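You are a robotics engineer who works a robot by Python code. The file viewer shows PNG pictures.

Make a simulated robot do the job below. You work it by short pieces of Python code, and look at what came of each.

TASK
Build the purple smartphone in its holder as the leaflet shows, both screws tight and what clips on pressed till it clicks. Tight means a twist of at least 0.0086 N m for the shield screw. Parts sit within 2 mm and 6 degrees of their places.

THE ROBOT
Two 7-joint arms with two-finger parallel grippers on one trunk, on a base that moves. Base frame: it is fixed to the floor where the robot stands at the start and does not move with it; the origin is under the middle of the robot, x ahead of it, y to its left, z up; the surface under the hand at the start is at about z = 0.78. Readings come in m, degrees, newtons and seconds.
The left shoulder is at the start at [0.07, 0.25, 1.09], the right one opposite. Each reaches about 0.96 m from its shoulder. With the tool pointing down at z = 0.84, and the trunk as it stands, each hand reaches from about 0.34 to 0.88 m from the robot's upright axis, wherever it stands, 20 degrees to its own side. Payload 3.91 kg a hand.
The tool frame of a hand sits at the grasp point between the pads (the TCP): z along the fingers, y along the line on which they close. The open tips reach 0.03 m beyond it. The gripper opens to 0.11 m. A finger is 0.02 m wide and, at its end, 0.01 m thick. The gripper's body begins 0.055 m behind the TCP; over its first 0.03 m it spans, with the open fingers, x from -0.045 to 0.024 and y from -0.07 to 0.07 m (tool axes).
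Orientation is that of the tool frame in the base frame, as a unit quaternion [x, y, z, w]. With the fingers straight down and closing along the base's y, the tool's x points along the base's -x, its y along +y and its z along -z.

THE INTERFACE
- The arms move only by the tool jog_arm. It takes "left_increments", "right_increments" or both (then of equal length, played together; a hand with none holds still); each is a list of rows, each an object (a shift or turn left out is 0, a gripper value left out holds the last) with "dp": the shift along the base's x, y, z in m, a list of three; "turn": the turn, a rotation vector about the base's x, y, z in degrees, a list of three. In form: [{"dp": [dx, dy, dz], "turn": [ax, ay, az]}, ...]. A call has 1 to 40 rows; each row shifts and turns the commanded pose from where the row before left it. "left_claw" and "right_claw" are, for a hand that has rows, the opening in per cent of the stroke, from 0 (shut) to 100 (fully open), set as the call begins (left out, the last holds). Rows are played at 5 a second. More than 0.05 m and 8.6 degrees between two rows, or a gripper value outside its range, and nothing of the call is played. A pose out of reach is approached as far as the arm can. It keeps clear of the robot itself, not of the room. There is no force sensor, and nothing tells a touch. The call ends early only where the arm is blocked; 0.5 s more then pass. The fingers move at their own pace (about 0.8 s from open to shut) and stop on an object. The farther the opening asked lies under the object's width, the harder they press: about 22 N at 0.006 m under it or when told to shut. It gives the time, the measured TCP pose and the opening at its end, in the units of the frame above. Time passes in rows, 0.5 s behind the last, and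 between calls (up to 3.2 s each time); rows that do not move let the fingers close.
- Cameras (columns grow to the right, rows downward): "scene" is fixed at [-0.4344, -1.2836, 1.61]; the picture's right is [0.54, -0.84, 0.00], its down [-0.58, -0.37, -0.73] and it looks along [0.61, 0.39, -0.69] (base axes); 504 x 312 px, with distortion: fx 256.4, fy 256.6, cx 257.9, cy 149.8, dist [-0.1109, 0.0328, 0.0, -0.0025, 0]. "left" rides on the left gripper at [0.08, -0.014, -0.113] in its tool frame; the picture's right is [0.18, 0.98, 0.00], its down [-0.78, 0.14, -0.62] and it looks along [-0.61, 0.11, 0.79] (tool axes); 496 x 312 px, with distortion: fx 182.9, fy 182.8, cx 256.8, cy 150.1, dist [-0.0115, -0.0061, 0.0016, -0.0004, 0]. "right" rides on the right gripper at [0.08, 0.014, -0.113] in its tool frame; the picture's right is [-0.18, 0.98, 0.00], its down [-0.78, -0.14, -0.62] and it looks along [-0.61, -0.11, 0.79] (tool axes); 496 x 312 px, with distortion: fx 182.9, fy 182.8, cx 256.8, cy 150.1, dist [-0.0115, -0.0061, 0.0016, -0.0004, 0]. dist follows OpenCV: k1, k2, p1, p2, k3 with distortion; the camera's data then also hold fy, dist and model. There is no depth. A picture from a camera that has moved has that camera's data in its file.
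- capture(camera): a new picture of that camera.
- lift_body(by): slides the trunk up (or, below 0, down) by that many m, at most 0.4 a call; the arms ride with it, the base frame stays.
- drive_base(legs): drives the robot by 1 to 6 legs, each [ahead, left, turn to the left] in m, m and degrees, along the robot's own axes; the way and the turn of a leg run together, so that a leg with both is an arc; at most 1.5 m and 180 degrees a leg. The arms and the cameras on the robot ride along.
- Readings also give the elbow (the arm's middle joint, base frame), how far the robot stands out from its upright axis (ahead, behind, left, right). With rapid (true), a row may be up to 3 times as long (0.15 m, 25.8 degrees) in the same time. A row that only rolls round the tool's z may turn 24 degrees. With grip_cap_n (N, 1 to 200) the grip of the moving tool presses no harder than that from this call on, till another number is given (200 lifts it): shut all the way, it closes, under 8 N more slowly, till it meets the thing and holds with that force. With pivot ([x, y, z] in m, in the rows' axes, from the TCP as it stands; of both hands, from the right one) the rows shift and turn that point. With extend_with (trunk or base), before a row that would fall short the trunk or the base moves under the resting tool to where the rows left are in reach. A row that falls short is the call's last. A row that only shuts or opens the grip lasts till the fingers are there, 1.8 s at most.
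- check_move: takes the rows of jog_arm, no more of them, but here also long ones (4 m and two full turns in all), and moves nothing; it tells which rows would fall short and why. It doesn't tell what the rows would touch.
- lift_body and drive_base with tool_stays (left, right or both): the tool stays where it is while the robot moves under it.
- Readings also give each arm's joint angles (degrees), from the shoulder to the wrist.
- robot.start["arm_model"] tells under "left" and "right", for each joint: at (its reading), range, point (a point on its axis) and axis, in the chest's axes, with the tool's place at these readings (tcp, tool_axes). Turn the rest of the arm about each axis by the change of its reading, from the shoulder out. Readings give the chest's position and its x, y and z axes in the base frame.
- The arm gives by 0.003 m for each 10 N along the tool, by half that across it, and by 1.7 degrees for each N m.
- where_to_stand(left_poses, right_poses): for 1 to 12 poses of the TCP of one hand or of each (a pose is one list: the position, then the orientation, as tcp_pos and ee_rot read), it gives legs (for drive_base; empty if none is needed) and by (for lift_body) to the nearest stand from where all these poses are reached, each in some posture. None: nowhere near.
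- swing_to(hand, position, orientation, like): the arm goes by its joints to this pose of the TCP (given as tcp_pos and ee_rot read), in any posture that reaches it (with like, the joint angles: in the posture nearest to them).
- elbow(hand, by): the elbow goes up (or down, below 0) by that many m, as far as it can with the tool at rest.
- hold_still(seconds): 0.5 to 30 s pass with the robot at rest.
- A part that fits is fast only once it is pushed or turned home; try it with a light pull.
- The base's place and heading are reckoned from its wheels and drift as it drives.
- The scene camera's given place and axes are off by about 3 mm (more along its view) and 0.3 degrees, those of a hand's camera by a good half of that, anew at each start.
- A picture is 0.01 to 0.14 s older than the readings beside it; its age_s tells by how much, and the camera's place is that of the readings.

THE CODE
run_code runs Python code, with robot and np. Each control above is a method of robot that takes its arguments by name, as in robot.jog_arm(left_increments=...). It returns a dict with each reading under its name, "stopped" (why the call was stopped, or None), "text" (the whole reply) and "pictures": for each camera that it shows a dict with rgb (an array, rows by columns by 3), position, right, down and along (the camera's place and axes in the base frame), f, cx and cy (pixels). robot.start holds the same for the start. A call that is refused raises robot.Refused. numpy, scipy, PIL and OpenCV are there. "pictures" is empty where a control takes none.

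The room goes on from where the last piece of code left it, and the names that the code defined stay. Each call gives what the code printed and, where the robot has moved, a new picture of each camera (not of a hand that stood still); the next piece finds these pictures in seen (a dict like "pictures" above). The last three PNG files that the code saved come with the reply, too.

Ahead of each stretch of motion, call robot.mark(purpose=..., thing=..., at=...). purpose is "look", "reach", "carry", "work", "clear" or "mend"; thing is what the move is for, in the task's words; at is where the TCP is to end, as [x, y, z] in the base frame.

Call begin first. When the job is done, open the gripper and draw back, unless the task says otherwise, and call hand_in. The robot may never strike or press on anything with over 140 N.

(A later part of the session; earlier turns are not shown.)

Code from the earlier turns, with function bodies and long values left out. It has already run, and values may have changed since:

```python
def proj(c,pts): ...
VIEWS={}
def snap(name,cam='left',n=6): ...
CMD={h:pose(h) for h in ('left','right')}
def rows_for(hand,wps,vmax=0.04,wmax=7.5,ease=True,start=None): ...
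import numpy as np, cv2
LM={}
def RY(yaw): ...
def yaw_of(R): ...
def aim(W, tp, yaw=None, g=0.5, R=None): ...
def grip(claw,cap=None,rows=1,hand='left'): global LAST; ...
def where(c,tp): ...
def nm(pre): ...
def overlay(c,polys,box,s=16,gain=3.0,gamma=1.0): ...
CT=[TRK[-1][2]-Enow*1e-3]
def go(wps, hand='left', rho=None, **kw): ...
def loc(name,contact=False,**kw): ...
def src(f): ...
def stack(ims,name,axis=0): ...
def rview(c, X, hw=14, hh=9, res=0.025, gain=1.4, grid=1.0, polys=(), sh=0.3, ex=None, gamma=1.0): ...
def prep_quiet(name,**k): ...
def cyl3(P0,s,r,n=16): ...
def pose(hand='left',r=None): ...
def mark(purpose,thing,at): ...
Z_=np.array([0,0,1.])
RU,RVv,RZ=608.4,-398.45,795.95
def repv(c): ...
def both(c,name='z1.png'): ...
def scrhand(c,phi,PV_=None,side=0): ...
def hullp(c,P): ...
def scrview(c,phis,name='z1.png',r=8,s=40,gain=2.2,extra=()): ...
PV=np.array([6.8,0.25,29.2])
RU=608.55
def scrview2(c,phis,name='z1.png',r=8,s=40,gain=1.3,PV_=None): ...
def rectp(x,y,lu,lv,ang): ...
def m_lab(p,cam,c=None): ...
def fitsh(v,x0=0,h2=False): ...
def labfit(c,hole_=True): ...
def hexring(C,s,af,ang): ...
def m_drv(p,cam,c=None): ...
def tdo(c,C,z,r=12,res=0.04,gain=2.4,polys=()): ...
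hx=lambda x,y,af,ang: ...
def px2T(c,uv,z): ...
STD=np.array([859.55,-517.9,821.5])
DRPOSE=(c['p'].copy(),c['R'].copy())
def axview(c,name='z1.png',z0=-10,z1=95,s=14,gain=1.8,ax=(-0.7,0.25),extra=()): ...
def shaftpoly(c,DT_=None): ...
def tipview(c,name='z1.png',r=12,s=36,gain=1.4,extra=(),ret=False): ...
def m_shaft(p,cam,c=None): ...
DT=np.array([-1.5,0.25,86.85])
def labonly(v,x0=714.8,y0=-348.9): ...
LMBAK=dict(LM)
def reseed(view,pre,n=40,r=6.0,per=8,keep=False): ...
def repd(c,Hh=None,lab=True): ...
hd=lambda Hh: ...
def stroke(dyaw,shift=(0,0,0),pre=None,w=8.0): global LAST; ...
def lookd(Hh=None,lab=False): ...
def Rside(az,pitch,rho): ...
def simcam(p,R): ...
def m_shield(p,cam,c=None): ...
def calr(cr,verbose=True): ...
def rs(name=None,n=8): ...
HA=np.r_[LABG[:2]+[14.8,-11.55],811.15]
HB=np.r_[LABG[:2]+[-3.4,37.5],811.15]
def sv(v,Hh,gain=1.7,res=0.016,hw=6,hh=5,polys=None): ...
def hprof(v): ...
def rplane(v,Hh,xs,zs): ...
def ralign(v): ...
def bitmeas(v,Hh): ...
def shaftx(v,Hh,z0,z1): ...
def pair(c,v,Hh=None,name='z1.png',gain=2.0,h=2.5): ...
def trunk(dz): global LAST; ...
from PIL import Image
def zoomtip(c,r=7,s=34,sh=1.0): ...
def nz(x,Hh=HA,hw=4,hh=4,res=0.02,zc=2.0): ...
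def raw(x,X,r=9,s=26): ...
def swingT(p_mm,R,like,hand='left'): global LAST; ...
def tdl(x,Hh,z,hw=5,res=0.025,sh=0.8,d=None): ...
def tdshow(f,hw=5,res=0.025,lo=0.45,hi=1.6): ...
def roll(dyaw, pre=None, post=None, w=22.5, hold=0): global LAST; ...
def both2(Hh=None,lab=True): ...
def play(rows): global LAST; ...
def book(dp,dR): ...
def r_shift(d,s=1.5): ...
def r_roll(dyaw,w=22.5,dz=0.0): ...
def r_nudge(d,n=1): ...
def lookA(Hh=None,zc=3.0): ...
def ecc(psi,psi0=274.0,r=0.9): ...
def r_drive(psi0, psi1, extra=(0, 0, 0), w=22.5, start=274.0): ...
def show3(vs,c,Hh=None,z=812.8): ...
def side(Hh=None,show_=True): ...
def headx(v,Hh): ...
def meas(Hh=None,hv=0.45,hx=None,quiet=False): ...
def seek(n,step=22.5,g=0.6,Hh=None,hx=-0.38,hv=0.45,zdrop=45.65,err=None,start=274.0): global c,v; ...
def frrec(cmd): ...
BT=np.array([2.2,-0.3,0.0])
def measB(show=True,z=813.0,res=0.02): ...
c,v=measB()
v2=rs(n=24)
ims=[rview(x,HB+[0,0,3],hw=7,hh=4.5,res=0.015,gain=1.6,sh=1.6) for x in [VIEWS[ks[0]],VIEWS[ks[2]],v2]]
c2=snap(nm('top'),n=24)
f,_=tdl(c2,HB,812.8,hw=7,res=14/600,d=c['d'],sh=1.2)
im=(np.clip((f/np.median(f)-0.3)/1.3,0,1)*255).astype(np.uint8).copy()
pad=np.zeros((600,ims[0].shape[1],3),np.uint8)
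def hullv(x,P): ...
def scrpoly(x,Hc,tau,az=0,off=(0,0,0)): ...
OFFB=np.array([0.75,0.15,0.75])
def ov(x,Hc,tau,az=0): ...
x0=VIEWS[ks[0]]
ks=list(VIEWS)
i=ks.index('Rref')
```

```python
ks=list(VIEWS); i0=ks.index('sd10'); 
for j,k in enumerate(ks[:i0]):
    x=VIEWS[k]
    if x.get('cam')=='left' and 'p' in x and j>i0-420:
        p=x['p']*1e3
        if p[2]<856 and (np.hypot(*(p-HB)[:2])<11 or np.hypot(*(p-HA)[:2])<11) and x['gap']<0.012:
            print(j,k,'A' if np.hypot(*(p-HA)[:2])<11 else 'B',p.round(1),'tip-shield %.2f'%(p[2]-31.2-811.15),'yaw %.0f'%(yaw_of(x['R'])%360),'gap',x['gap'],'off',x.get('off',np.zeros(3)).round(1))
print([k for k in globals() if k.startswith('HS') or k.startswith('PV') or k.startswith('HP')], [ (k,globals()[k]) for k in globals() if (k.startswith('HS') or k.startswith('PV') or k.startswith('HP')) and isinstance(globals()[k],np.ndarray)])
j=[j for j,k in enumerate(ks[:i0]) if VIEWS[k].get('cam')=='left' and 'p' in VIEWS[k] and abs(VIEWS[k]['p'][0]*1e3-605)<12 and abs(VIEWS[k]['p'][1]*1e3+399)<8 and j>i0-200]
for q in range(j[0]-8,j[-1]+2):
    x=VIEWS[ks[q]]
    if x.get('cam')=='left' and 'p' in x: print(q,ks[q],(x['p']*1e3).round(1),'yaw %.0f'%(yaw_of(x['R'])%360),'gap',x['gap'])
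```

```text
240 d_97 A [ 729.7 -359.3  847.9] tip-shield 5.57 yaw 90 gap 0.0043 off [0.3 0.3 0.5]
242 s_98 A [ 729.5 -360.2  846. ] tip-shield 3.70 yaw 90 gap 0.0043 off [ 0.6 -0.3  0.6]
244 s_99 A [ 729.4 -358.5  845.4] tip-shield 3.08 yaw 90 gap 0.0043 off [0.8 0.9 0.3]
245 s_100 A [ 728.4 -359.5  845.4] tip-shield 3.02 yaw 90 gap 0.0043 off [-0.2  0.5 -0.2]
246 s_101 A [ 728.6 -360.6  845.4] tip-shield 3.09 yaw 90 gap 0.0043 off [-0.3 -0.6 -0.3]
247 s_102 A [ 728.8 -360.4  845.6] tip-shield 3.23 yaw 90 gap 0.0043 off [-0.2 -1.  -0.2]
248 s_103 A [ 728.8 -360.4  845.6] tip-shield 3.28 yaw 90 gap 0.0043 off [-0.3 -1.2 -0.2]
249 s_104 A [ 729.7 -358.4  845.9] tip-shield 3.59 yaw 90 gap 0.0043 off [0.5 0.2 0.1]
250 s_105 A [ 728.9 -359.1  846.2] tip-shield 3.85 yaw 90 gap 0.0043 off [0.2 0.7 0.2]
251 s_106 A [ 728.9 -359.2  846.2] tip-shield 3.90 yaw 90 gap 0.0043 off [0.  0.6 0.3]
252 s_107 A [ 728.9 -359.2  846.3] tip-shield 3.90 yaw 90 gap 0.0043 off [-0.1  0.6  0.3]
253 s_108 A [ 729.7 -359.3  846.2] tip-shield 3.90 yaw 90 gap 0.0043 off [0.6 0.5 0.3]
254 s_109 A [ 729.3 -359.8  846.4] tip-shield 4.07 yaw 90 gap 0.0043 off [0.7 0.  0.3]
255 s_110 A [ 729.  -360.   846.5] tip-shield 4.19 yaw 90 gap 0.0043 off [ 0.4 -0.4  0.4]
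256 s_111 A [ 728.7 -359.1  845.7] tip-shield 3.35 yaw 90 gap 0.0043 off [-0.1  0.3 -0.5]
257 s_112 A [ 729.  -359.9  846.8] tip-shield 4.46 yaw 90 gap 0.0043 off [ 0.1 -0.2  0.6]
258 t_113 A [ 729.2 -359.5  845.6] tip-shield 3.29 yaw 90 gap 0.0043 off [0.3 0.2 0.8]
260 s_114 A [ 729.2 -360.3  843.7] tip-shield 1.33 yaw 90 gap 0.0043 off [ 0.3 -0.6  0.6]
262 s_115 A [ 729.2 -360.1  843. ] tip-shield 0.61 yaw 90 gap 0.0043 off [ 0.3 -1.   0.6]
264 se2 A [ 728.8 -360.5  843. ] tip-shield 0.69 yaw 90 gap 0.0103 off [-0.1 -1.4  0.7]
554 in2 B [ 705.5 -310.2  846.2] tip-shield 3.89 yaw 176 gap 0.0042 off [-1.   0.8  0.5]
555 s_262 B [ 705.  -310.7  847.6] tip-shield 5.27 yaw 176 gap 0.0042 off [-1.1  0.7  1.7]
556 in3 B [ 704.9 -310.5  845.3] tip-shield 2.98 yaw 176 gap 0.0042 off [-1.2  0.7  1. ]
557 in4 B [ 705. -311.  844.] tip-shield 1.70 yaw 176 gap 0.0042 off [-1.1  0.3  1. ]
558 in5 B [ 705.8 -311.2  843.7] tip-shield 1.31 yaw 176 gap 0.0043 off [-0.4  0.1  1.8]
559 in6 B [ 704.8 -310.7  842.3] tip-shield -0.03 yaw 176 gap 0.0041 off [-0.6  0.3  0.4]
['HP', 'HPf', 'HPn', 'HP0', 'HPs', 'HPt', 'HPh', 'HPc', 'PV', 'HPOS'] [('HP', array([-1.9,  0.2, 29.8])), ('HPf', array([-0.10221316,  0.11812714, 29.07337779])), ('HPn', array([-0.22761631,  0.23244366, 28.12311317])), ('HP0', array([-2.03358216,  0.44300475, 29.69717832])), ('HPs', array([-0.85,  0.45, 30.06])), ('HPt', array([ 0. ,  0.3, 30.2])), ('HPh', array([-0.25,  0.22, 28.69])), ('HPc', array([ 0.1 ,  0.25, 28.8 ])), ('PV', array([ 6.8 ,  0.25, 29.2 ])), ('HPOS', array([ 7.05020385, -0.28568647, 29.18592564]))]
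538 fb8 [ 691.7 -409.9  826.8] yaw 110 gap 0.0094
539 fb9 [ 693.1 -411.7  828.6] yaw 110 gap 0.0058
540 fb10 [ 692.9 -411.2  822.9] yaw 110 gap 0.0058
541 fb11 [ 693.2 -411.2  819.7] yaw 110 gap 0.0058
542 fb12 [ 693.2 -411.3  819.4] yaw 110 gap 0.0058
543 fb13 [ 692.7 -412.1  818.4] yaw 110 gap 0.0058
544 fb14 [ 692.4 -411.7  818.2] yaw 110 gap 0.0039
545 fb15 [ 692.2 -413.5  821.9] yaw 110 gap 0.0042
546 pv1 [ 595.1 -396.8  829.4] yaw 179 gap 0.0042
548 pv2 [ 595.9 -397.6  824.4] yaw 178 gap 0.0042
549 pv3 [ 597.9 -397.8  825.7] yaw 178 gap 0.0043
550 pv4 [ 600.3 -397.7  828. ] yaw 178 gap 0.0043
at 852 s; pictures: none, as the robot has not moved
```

```python
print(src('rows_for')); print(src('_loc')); print(len(LM),len(LMBAK),sorted(set(k[0] for k in LMBAK)), STD)
LMGE=dict(LM)
DT2=DT+BT-[0,0,1.2]; print(DT2)
play(r_shift([-1.6,0,0.4],s=0.9)); c,v=measB()
```

```text
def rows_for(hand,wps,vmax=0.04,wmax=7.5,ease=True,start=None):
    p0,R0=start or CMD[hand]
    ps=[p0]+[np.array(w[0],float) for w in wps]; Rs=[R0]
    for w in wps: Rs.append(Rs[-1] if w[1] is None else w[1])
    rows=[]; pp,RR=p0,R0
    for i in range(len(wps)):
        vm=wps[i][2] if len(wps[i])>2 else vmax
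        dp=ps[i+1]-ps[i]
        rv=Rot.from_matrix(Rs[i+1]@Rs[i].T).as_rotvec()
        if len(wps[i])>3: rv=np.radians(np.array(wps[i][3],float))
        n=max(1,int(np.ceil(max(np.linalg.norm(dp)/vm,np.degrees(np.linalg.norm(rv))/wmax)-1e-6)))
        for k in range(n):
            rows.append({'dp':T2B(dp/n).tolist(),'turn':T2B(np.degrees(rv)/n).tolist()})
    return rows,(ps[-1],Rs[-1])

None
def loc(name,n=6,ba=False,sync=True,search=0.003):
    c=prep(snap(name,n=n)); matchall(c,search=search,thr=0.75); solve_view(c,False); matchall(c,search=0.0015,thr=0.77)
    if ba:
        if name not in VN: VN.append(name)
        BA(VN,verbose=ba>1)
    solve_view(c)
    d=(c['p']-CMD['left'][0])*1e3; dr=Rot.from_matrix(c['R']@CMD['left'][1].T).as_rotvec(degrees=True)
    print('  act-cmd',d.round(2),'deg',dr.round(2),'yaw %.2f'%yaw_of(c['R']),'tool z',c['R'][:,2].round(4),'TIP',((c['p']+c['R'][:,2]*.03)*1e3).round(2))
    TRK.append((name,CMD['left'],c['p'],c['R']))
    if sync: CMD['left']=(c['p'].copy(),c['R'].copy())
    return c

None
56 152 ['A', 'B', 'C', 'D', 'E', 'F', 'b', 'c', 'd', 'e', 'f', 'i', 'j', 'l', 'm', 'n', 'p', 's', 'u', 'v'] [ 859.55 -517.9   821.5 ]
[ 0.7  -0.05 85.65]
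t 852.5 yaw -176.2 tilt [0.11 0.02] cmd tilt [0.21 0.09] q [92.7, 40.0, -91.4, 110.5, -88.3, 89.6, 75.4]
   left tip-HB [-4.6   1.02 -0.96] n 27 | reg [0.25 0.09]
at 852 s; pictures: scene, z1.png
```

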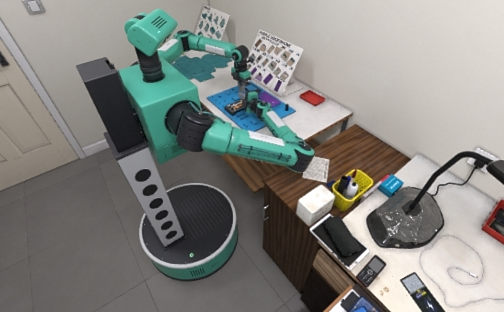

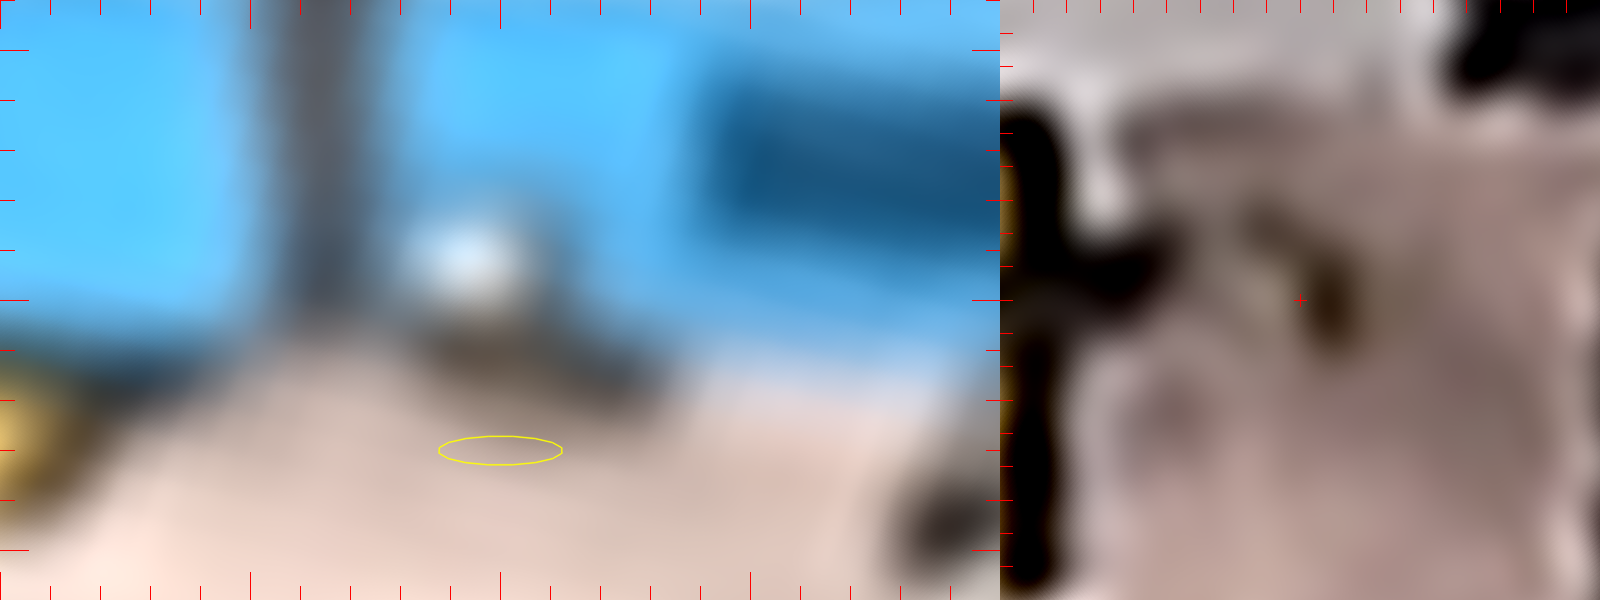

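```python
LM.clear(); LM.update(LMBAK); LM.update(LMGE)
p0,R0=CMD['left']; pS,RS_=aim(STD+[0,0,8.0],DT2,yaw=118.3)
mark('carry','screwdriver',pS)
go([(p0+[-0.002,0,0.006],None,0.006),(p0+[0.002,-0.004,0.025],None,0.02),(pS+[-0.01,0.012,0.012],RS_,0.035),(pS,RS_,0.012)],rho=0.0)
c=loc(nm('st')); e=where(c,DT2)-STD; print('tip-stand',e.round(2))
hole_=[(cyl3(STD,Z_,2.2),(255,255,0)),(cyl3(STD,Z_,8.9),(255,255,0)),(cyl3(where(c,DT2),Z_,1.3),(255,0,0)),(cyl3(where(c,DT2)-[0,0,e[2]],Z_,1.3),(0,255,0))]
uv=proj(c,STD*1e-3).round().astype(int).ravel(); box=(uv[0]-16,uv[1]-16,uv[0]+16,uv[1]+16)
stack([overlay(c,[],box,s=22,gain=3.0,gamma=0.7),overlay(c,hole_,box,s=22,gain=3.0,gamma=0.7)],'z1.png',axis=1)
```

```text
t=855.5 p [ 0.8588 -0.519   0.9141] err mm [-0.4 -1.7 -1.1] deg [-0.02 -0.36 -0.29] gap 0.0131 q [92.4, 2.2, -89.4, 59.6, -88.7, 91.4, -3.6]
pose [ 859.13 -519.91  914.12] sd [0.28 0.31 0.52] n 6 rms px 0.23 d_read [ 0.39 -1.12 -0.25 -0.02 -0.02  0.15] bad []
  act-cmd [-0.04 -2.6  -1.03] deg [-0.09 -0.34 -0.15] yaw 118.15 tool z [ 0.0059 -0.0016 -1.    ] TIP [ 859.31 -519.96  884.12]
  off-mean [-0.04 -2.6  -1.03]
tip-stand [ 0.46 -2.74  6.97]
at 856 s; pictures: scene, left, z1.png
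```

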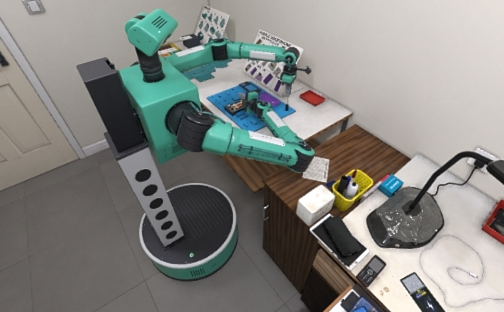

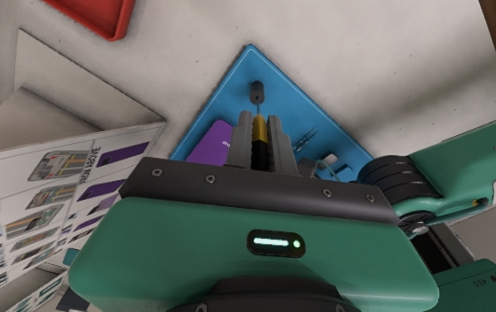

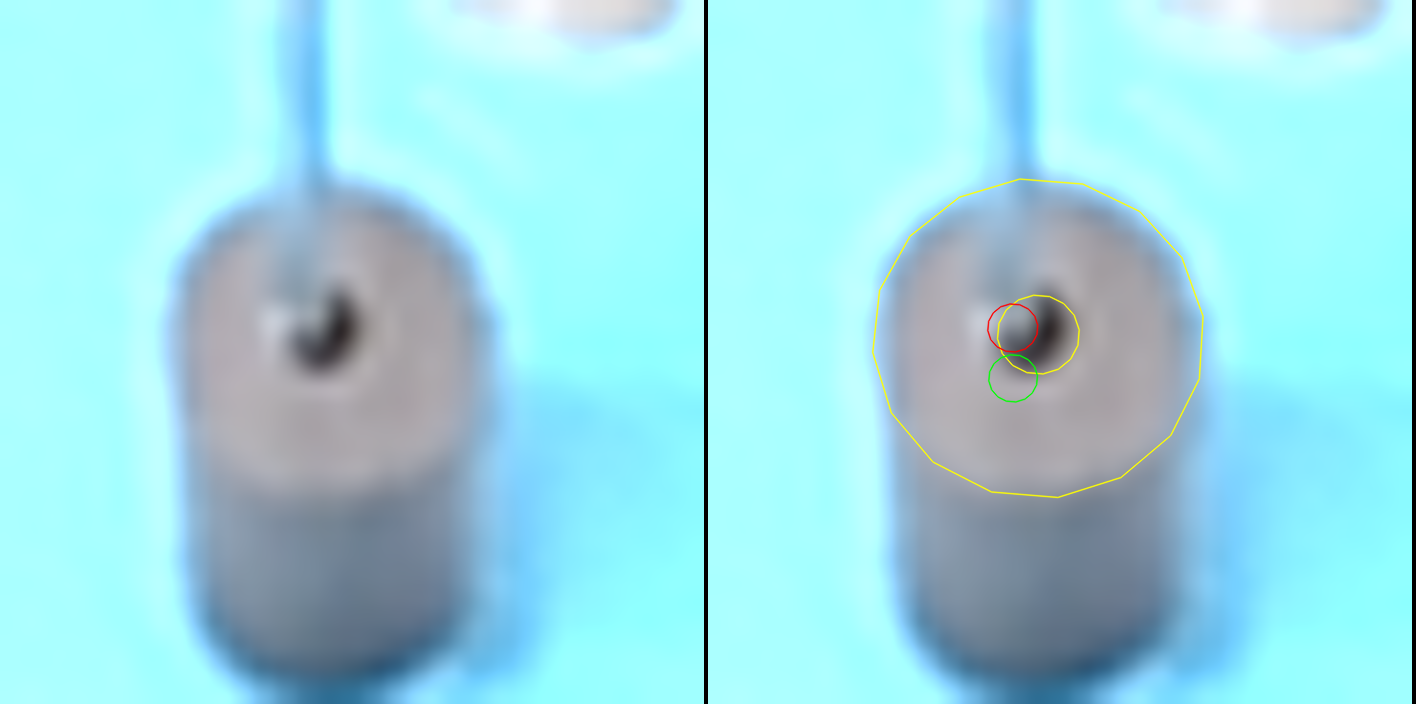

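```python
STD2=STD+[-0.38,-0.2,0]
def standview(c):
    e=where(c,DT2)-STD2; print('tip-stand',e.round(2),'tilt',np.degrees(c['R'][:2,2]).round(2))
    hole_=[(cyl3(STD2,Z_,2.2),(255,255,0)),(cyl3(STD2,Z_,8.9),(255,255,0)),(cyl3(where(c,DT2),Z_,1.3),(255,0,0))]
    uv=proj(c,STD*1e-3).round().astype(int).ravel(); box=(uv[0]-11,uv[1]-11,uv[0]+11,uv[1]+11)
    stack([overlay(c,[],box,s=28,gain=2.6,gamma=0.7),overlay(c,hole_,box,s=28,gain=2.6,gamma=0.7)],'z1.png',axis=1); return e
p,Rr=aim(STD2+[0,-0.3,1.8],DT2,yaw=118.3); go([(p,Rr,0.003)],quiet=True); c=prep_quiet(nm('st'),contact=True); e=standview(c)
```

```text
tip-stand [1.16 1.78 1.72] tilt [-0.1   0.31]
at 857 s; pictures: scene, left, z1.png
```

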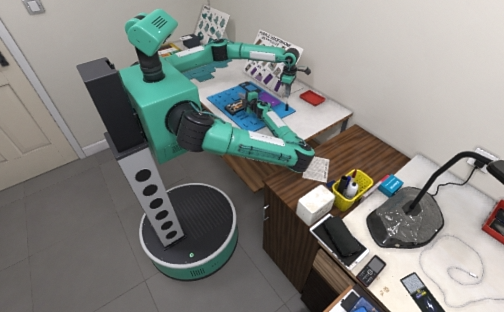

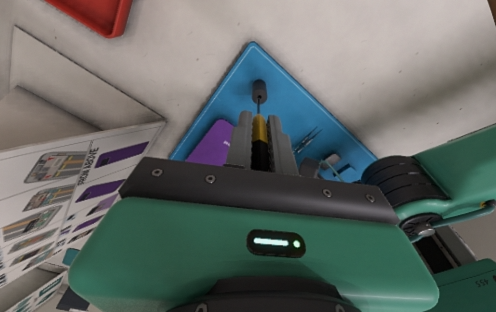

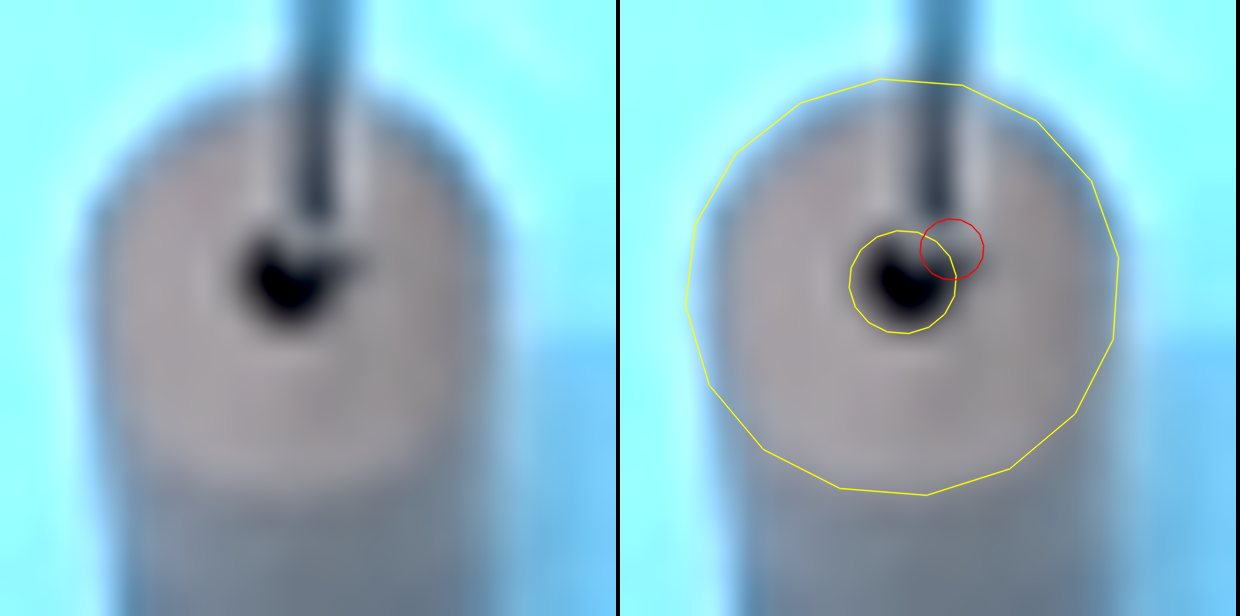

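```python
STD2=STD.copy(); DT2=np.array([0.7,0.45,85.2])
p0,R0=CMD['left']; go([(p0+np.array([-0.3,-0.65,-1.0])*1e-3,None,0.001)],quiet=True); c=prep_quiet(nm('st'),contact=True); e=standview(c)
```

```text
tip-stand [-1.09  0.82  1.69] tilt [-0.08  0.24]
at 858 s; pictures: scene, z1.png
```

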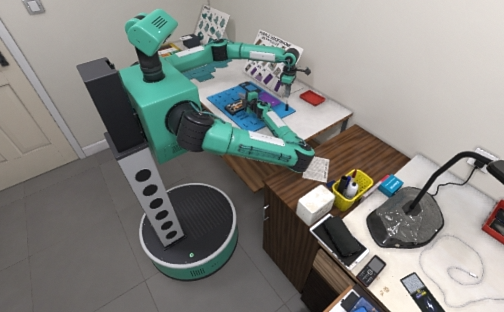

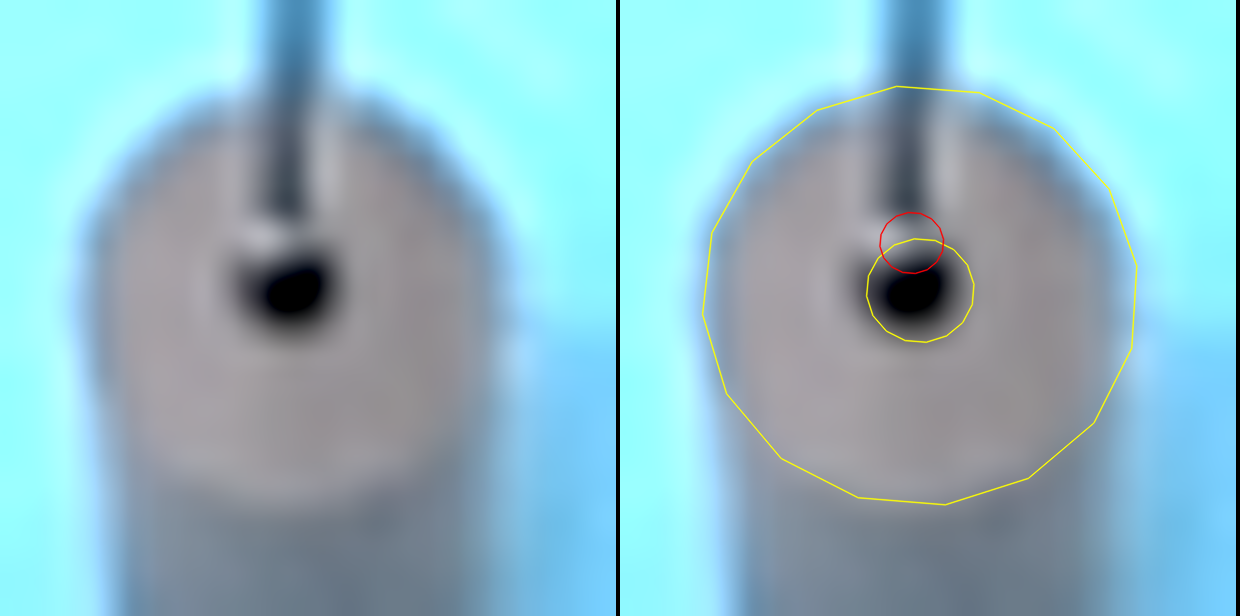

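```python
p0,R0=CMD['left']; go([(p0+np.array([0.45,-0.7,-0.6])*1e-3,None,0.001),(p0+np.array([0.45,-0.7,-3.6])*1e-3,None,0.001)],quiet=True); c=prep_quiet(nm('st'),contact=True); e=standview(c); print((c['p']-p0)*1e3)
```

```text
tip-stand [-0.96  1.02  1.71] tilt [0.13 0.1 ]
[-0.17992151  0.39983615  0.02698809]
at 859 s; pictures: scene, z1.png
```

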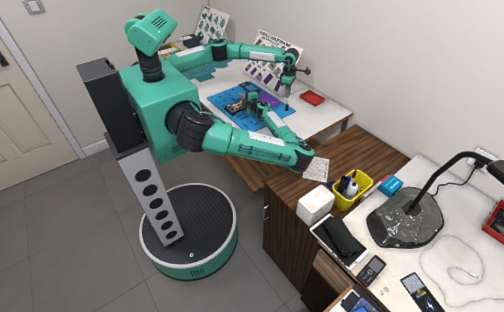

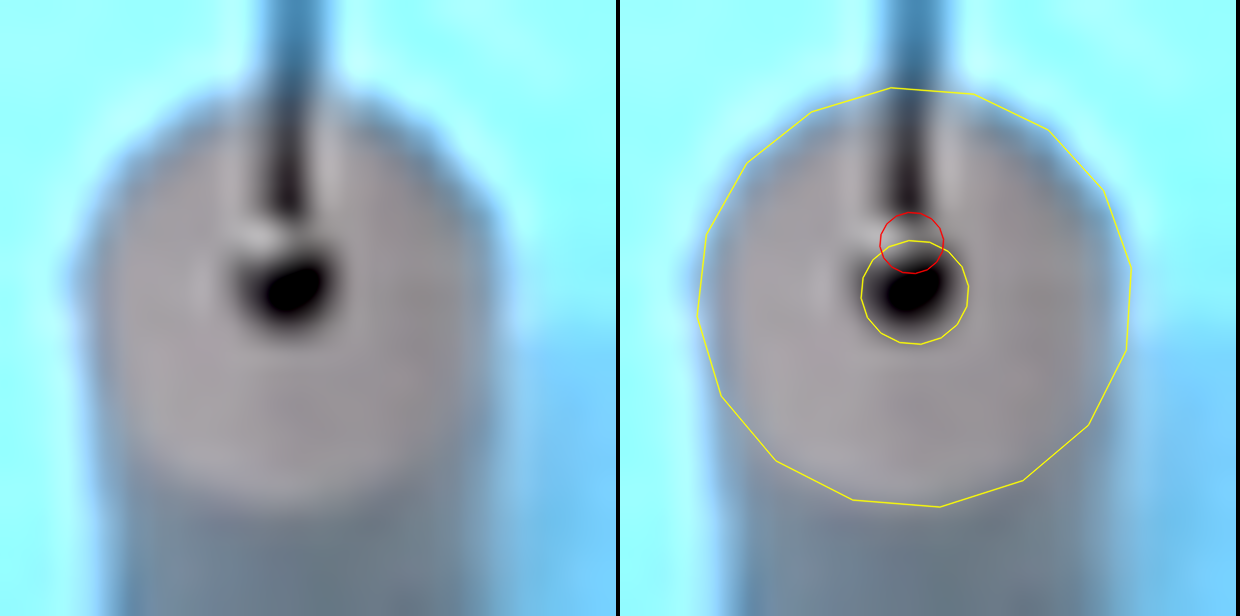

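```python
STD2=STD+[0,0,1.7]
p0,R0=CMD['left']; go([(p0+np.array([0,0,5.4])*1e-3,None,0.003),(p0+np.array([0.45,-0.8,5.4])*1e-3,None,0.001)],quiet=True); c=prep_quiet(nm('st'),contact=True); e=standview(c); print((c['p']-p0)*1e3)
```

```text
tip-stand [-1.56  0.12  0.97] tilt [-0.12  0.28]
[-0.24632249 -1.1717833   0.95884129]
at 860 s; pictures: scene, z1.png
```

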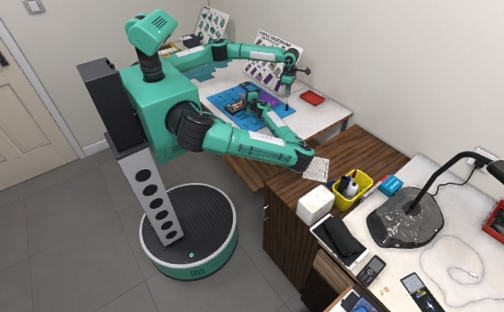

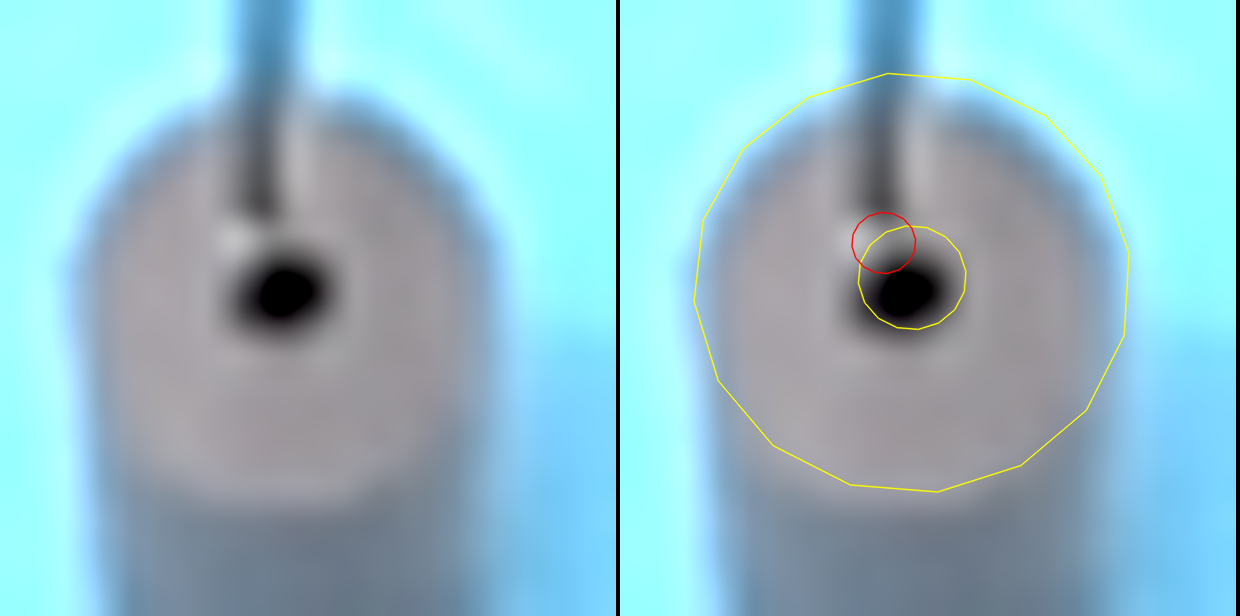

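```python
p0,R0=CMD['left']; go([(p0+np.array([1.4,-1.2,0.0])*1e-3,None,0.001)],quiet=True); c=prep_quiet(nm('st'),contact=True); e=standview(c); print((c['p']-p0)*1e3)
```

```text
tip-stand [ 0.78 -0.91  2.15] tilt [-0.1   0.27]
[ 2.32036189 -0.99969326  1.18033714]
at 860 s; pictures: scene, z1.png
```

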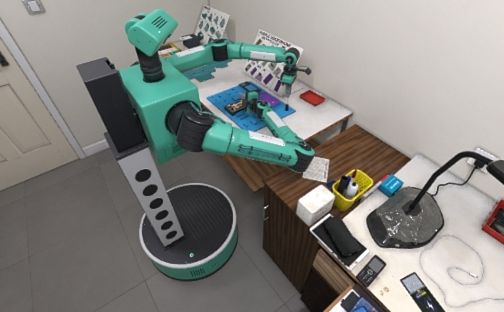

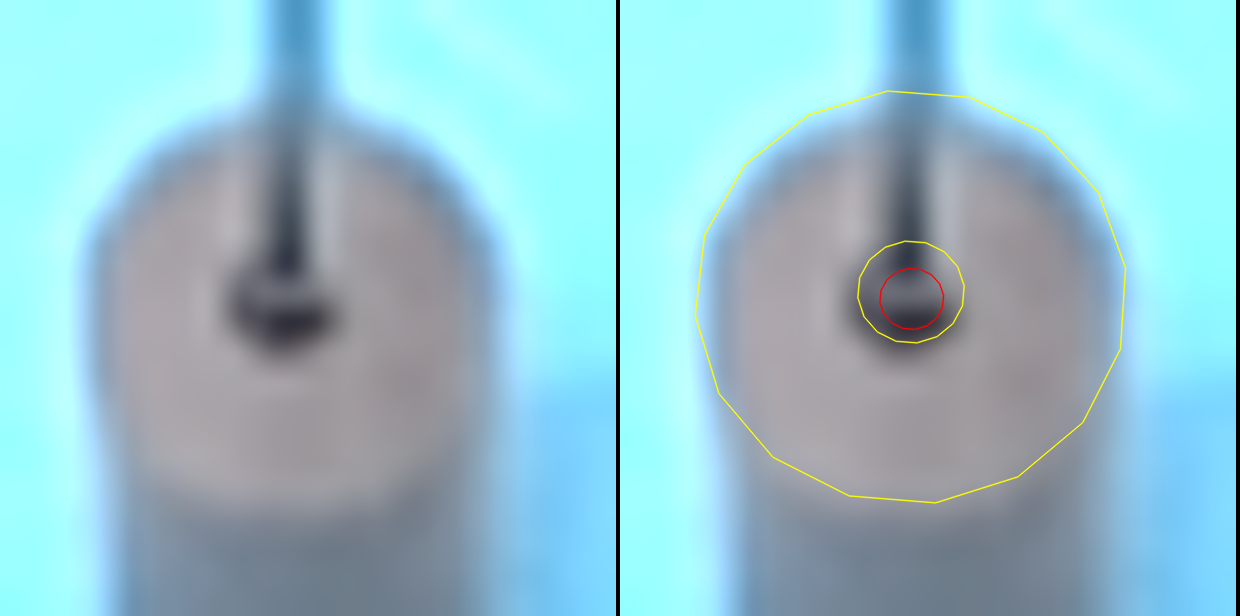

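```python
p0,R0=CMD['left']; go([(p0+np.array([0,0,-4.6])*1e-3,None,0.0016)],quiet=True); c=prep_quiet(nm('st'),contact=True); e=standview(c); print((c['p']-p0)*1e3)
```

```text
tip-stand [ 1.18 -1.08  0.42] tilt [-0.09  0.22]
[ 0.38485427 -0.09665066 -1.72901434]
at 861 s; pictures: scene, z1.png
```

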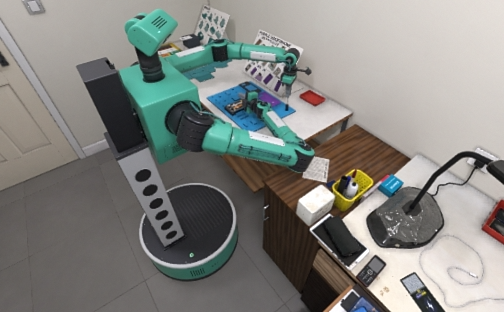

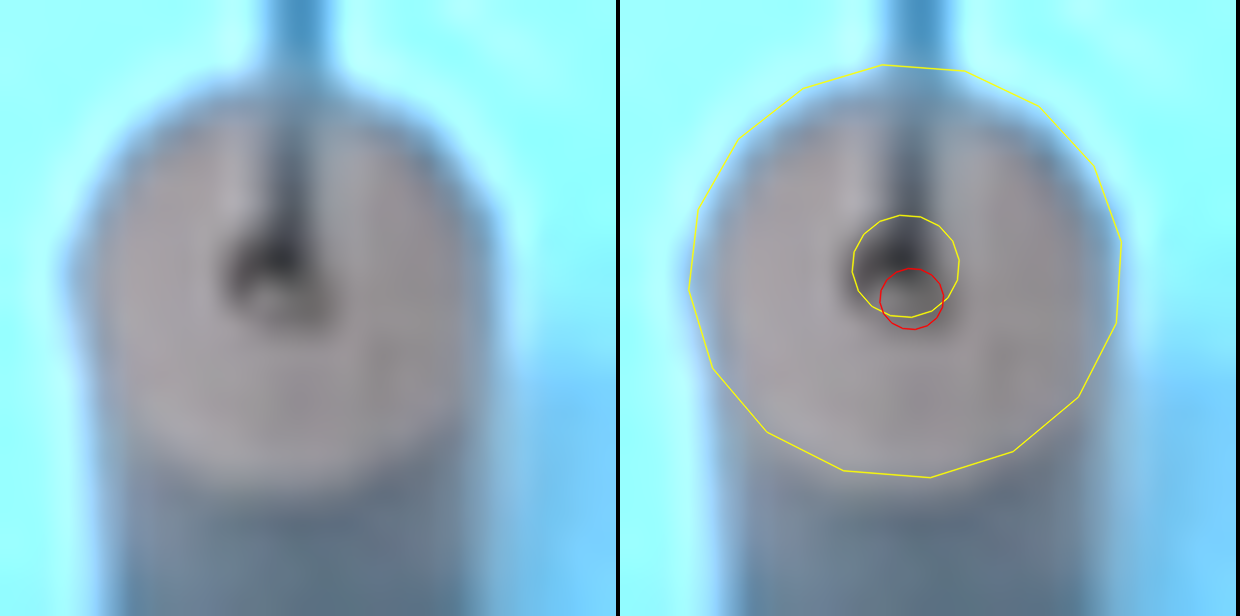

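```python
p0,R0=CMD['left']; go([(p0+np.array([0,0,1.2])*1e-3,None,0.002),(p0+np.array([-1.1,0.7,1.2])*1e-3,None,0.0005),(p0+np.array([-1.1,0.7,-0.5])*1e-3,None,0.001)],quiet=True); c=prep_quiet(nm('st'),contact=True); e=standview(c); print((c['p']-p0)*1e3)
```

```text
tip-stand [ 1.15 -1.08  0.44] tilt [0.24 0.07]
[-0.52248153  0.21893217  0.01577342]
at 863 s; pictures: scene, z1.png
```

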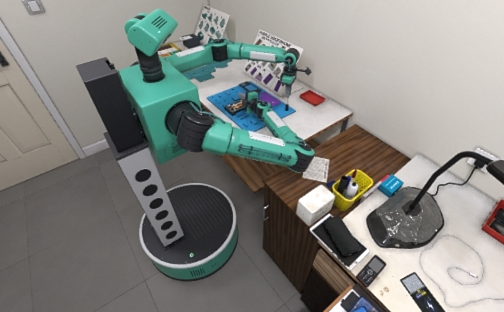

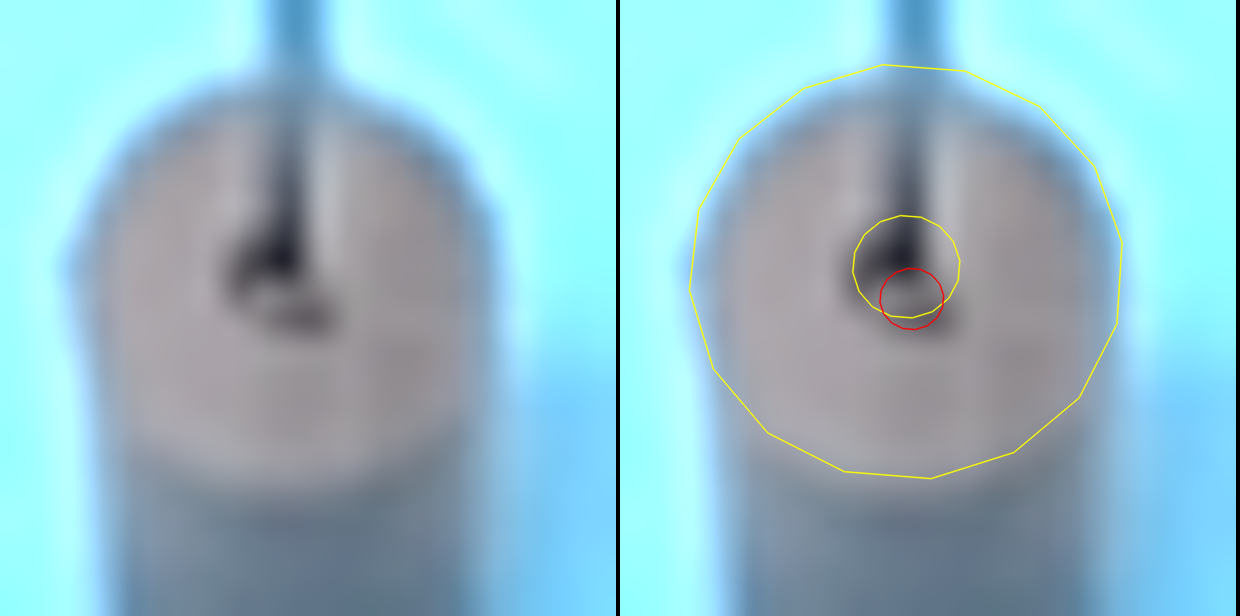

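```python
p0,R0=CMD['left']; go([(p0+np.array([0,0,2.8])*1e-3,None,0.0015)],quiet=True,hold=1); c=prep_quiet(nm('st'),contact=True); e=standview(c); print((c['p']-p0)*1e3)
```

```text
tip-stand [ 0.69 -0.18  0.09] tilt [-0.14  0.26]
[ 0.12006199  0.62392041 -0.34993864]
at 863 s; pictures: scene, z1.png
```

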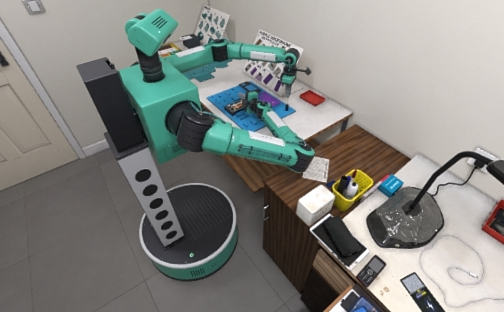

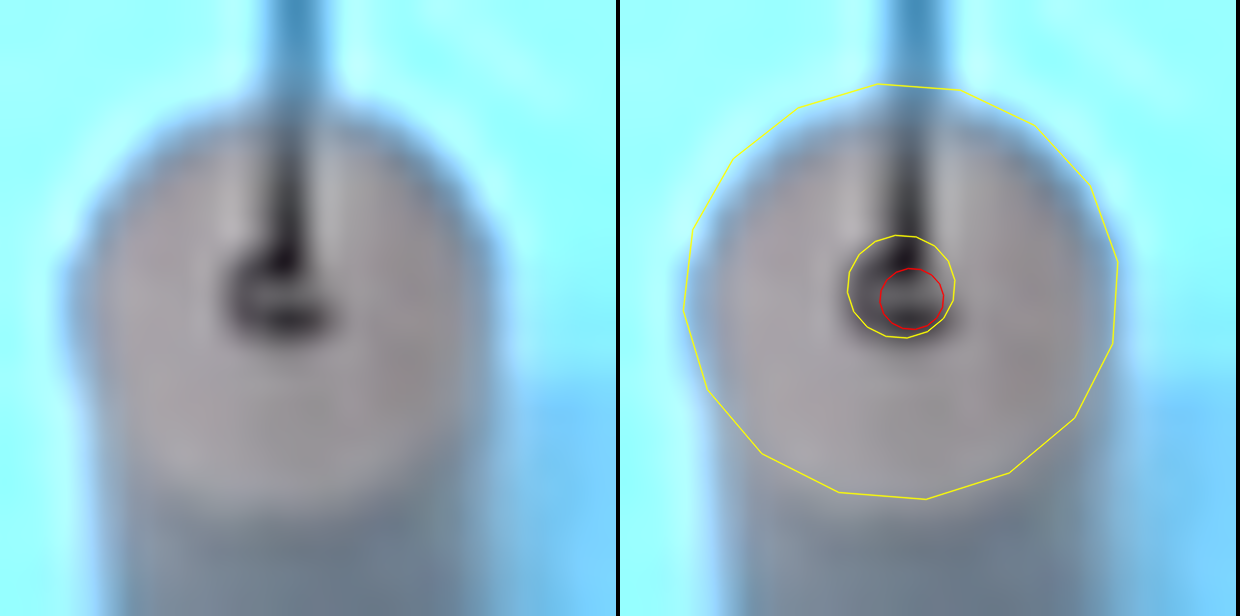

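```python
p0,R0=CMD['left']; go([(p0+np.array([-0.2,0,-6.0])*1e-3,None,0.002)],quiet=True); c=prep_quiet(nm('st'),contact=True); print((c['p']-p0)*1e3)
if (c['p']-p0)[2]<-0.0045:
    p0,R0=CMD['left']; go([(np.array([p0[0],p0[1],0.8785]),None,0.008)],quiet=True); c=prep_quiet(nm('st'),contact=True); print((c['p']-p0)*1e3,c['p']*1e3)
e=standview(c)
```

```text
[-0.64068499  0.15177184 -3.90146881]
tip-stand [ 0.23  0.08 -3.81] tilt [-0.02  0.33]
at 864 s; pictures: scene, left, z1.png
```

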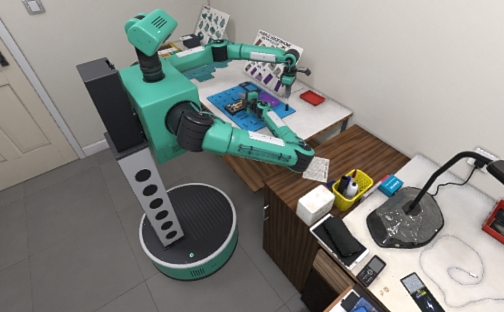

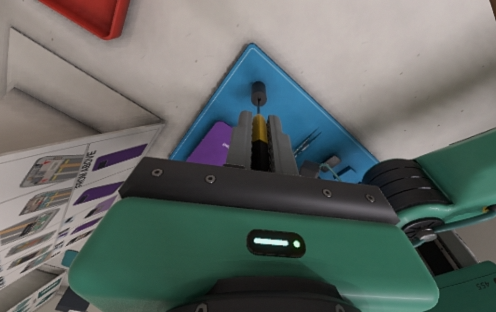

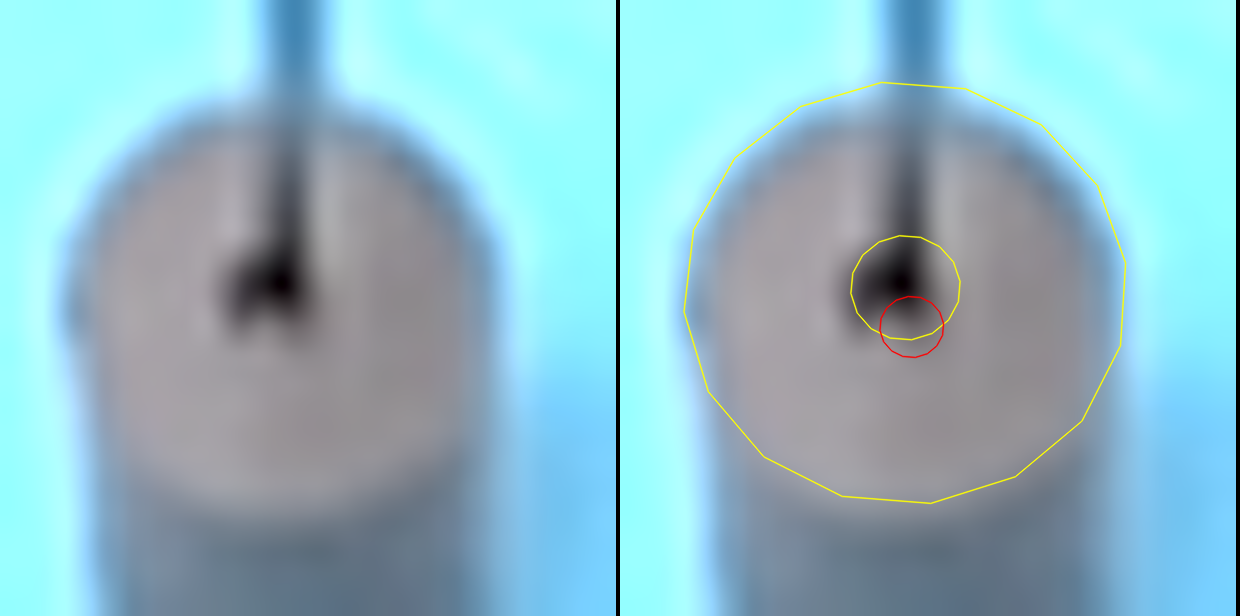

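```python
p0,R0=CMD['left']; go([(p0+np.array([0,0,1.8])*1e-3,None,0.002),(p0+np.array([-0.6,-0.2,1.8])*1e-3,None,0.0004),(p0+np.array([-0.6,-0.2,-2.0])*1e-3,None,0.0015)],quiet=True); c=prep_quiet(nm('st'),contact=True); print((c['p']-p0)*1e3); e=standview(c)
```

```text
[-1.15092347  0.09340533 -4.48741345]
tip-stand [-0.84 -0.02 -8.3 ] tilt [0.03 0.2 ]
at 866 s; pictures: scene, left, z1.png
```

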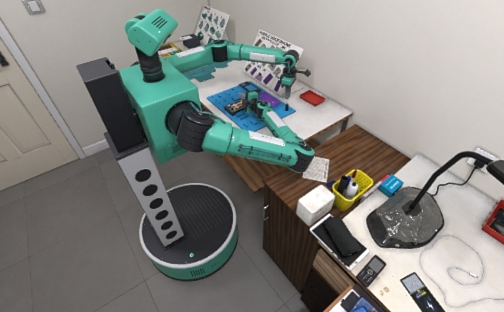

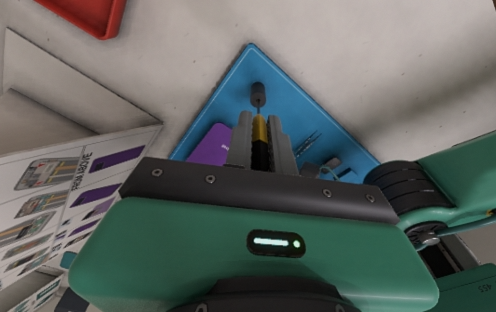

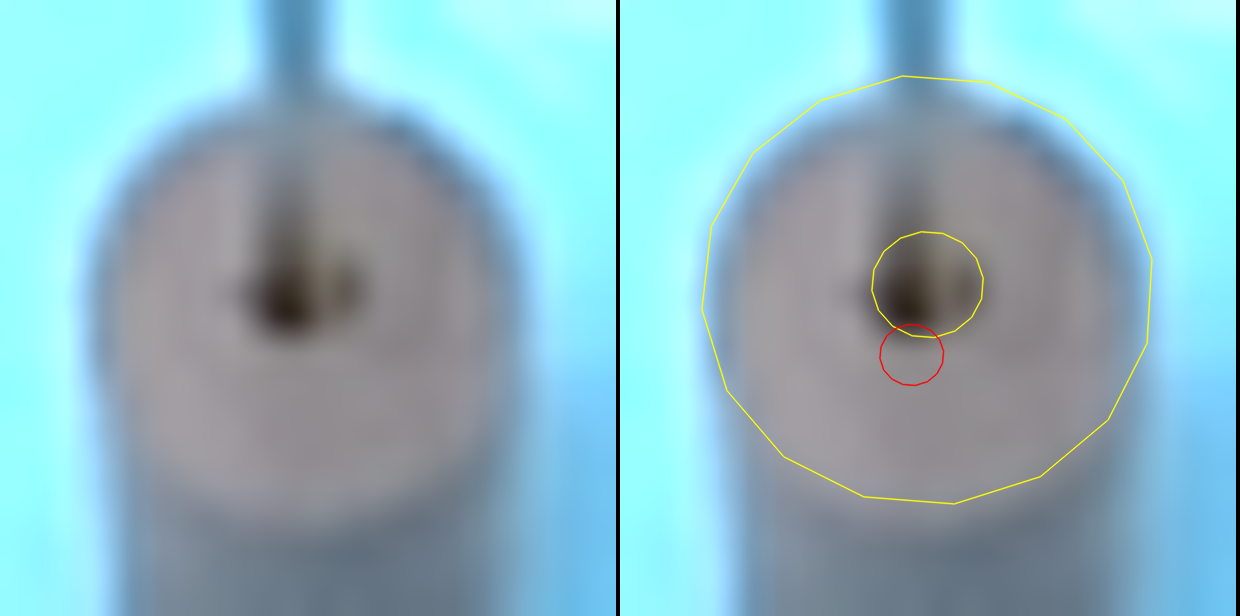

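```python
p0,R0=CMD['left']; go([(np.array([p0[0]+0.0004,p0[1],0.8775]),None,0.008),(np.array([p0[0]+0.0004,p0[1],0.8748]),None,0.0015)],quiet=True); c=prep_quiet(nm('st'),contact=True); print(c['p']*1e3,(c['p']-p0)*1e3)
```

```text
[ 860.32674849 -518.03722434  874.62034708] [  1.59110849  -0.65278732 -25.48214548]
at 867 s; pictures: scene, left
```

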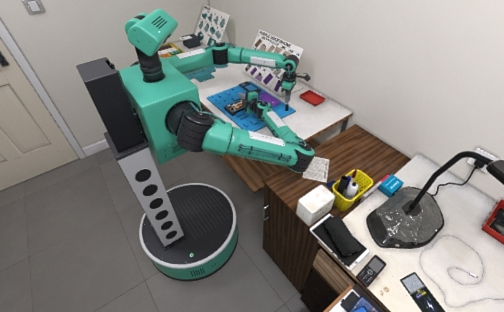

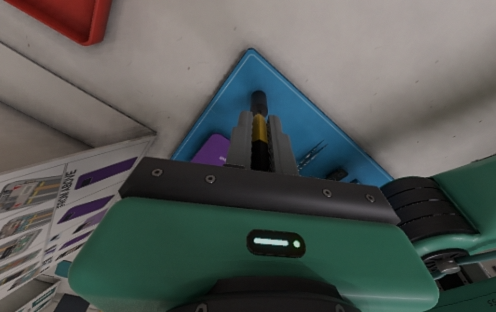

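```python
DRPOSE2=(c['p'].copy(),c['R'].copy())
mark('clear','screwdriver',c['p']+[-0.012,0.025,0.01])
grip(27,200,rows=2)
c=prep_quiet(nm('st'),contact=True); VIEWS['drback']=c
pr,Rr_=CMD['right']; pr0=pose('right')[0].copy(); print(pr,pose('right')[0])
p0,R0=CMD['left']; p1=p0+np.array([-0.014,0.026,0.008])
rl,endl=rows_for('left',[(p1,None,0.015)]); rr,endr=rows_for('right',[(pr+np.array([-0.012,-0.022,0.002]),None,0.0135)]); print(len(rl),len(rr))
n=max(len(rl),len(rr)); rl+=[{'dp':[0,0,0]}]*(n-len(rl)); rr+=[{'dp':[0,0,0]}]*(n-len(rr))
LAST=robot.jog_arm(left_increments=rl,right_increments=rr); print(LAST['stopped'],LAST['clock']); CMD['left']=endl; CT[0]=CT[0]+(p1-p0); CMD['right']=endr; print(pose('right')[0],LAST['right_joint angles'],LAST['right_elbow'])
c=prep_quiet(nm('st'),contact=True)
```

```text
t=867.9 gap 0.0301 None
[ 0.674337   -0.36103459  0.87357191] [ 0.67470769 -0.35989928  0.8732    ]
3 2
None 869.0
[ 0.66089487 -0.38265397  0.8761    ] [61.8, 35.0, -85.7, 110.0, -24.8, 13.2, 8.3] [0.2066, -1.0566, 0.9214]
at 869 s; pictures: scene, right, left
```

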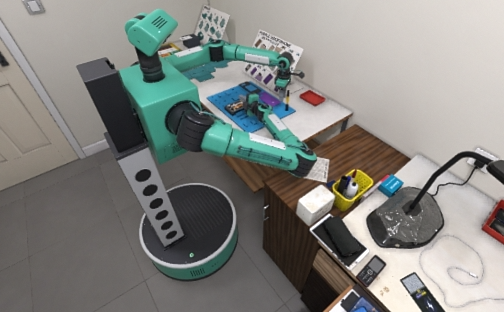

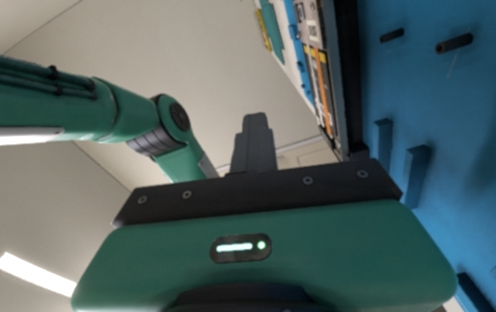

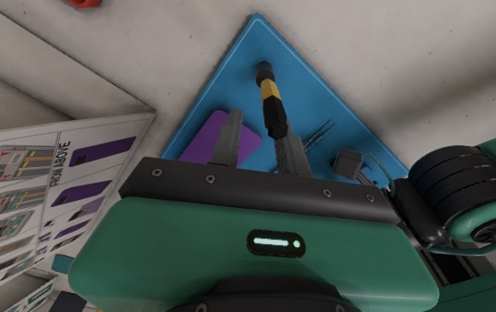

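```python
HC=HB+[-1.15,0.3,2.25]
pH,RH=aim(HC+[0,0,10.0],PV,yaw=184)
mark('mend','shield screw',pH-[0,0,0.010])
p0,R0=CMD['left']
wps=[(np.array([0.815,-0.42,0.895]),RY(138),0.04),(np.array([0.775,-0.335,0.885]),RY(168),0.04),(pH+[0.012,0,0.012],RH,0.035),(pH,RH,0.012)]
go(wps,claw=7.5,rho=0.0,check=True)
```

```text
12 every row is in reach
at 869 s; pictures: scene
```

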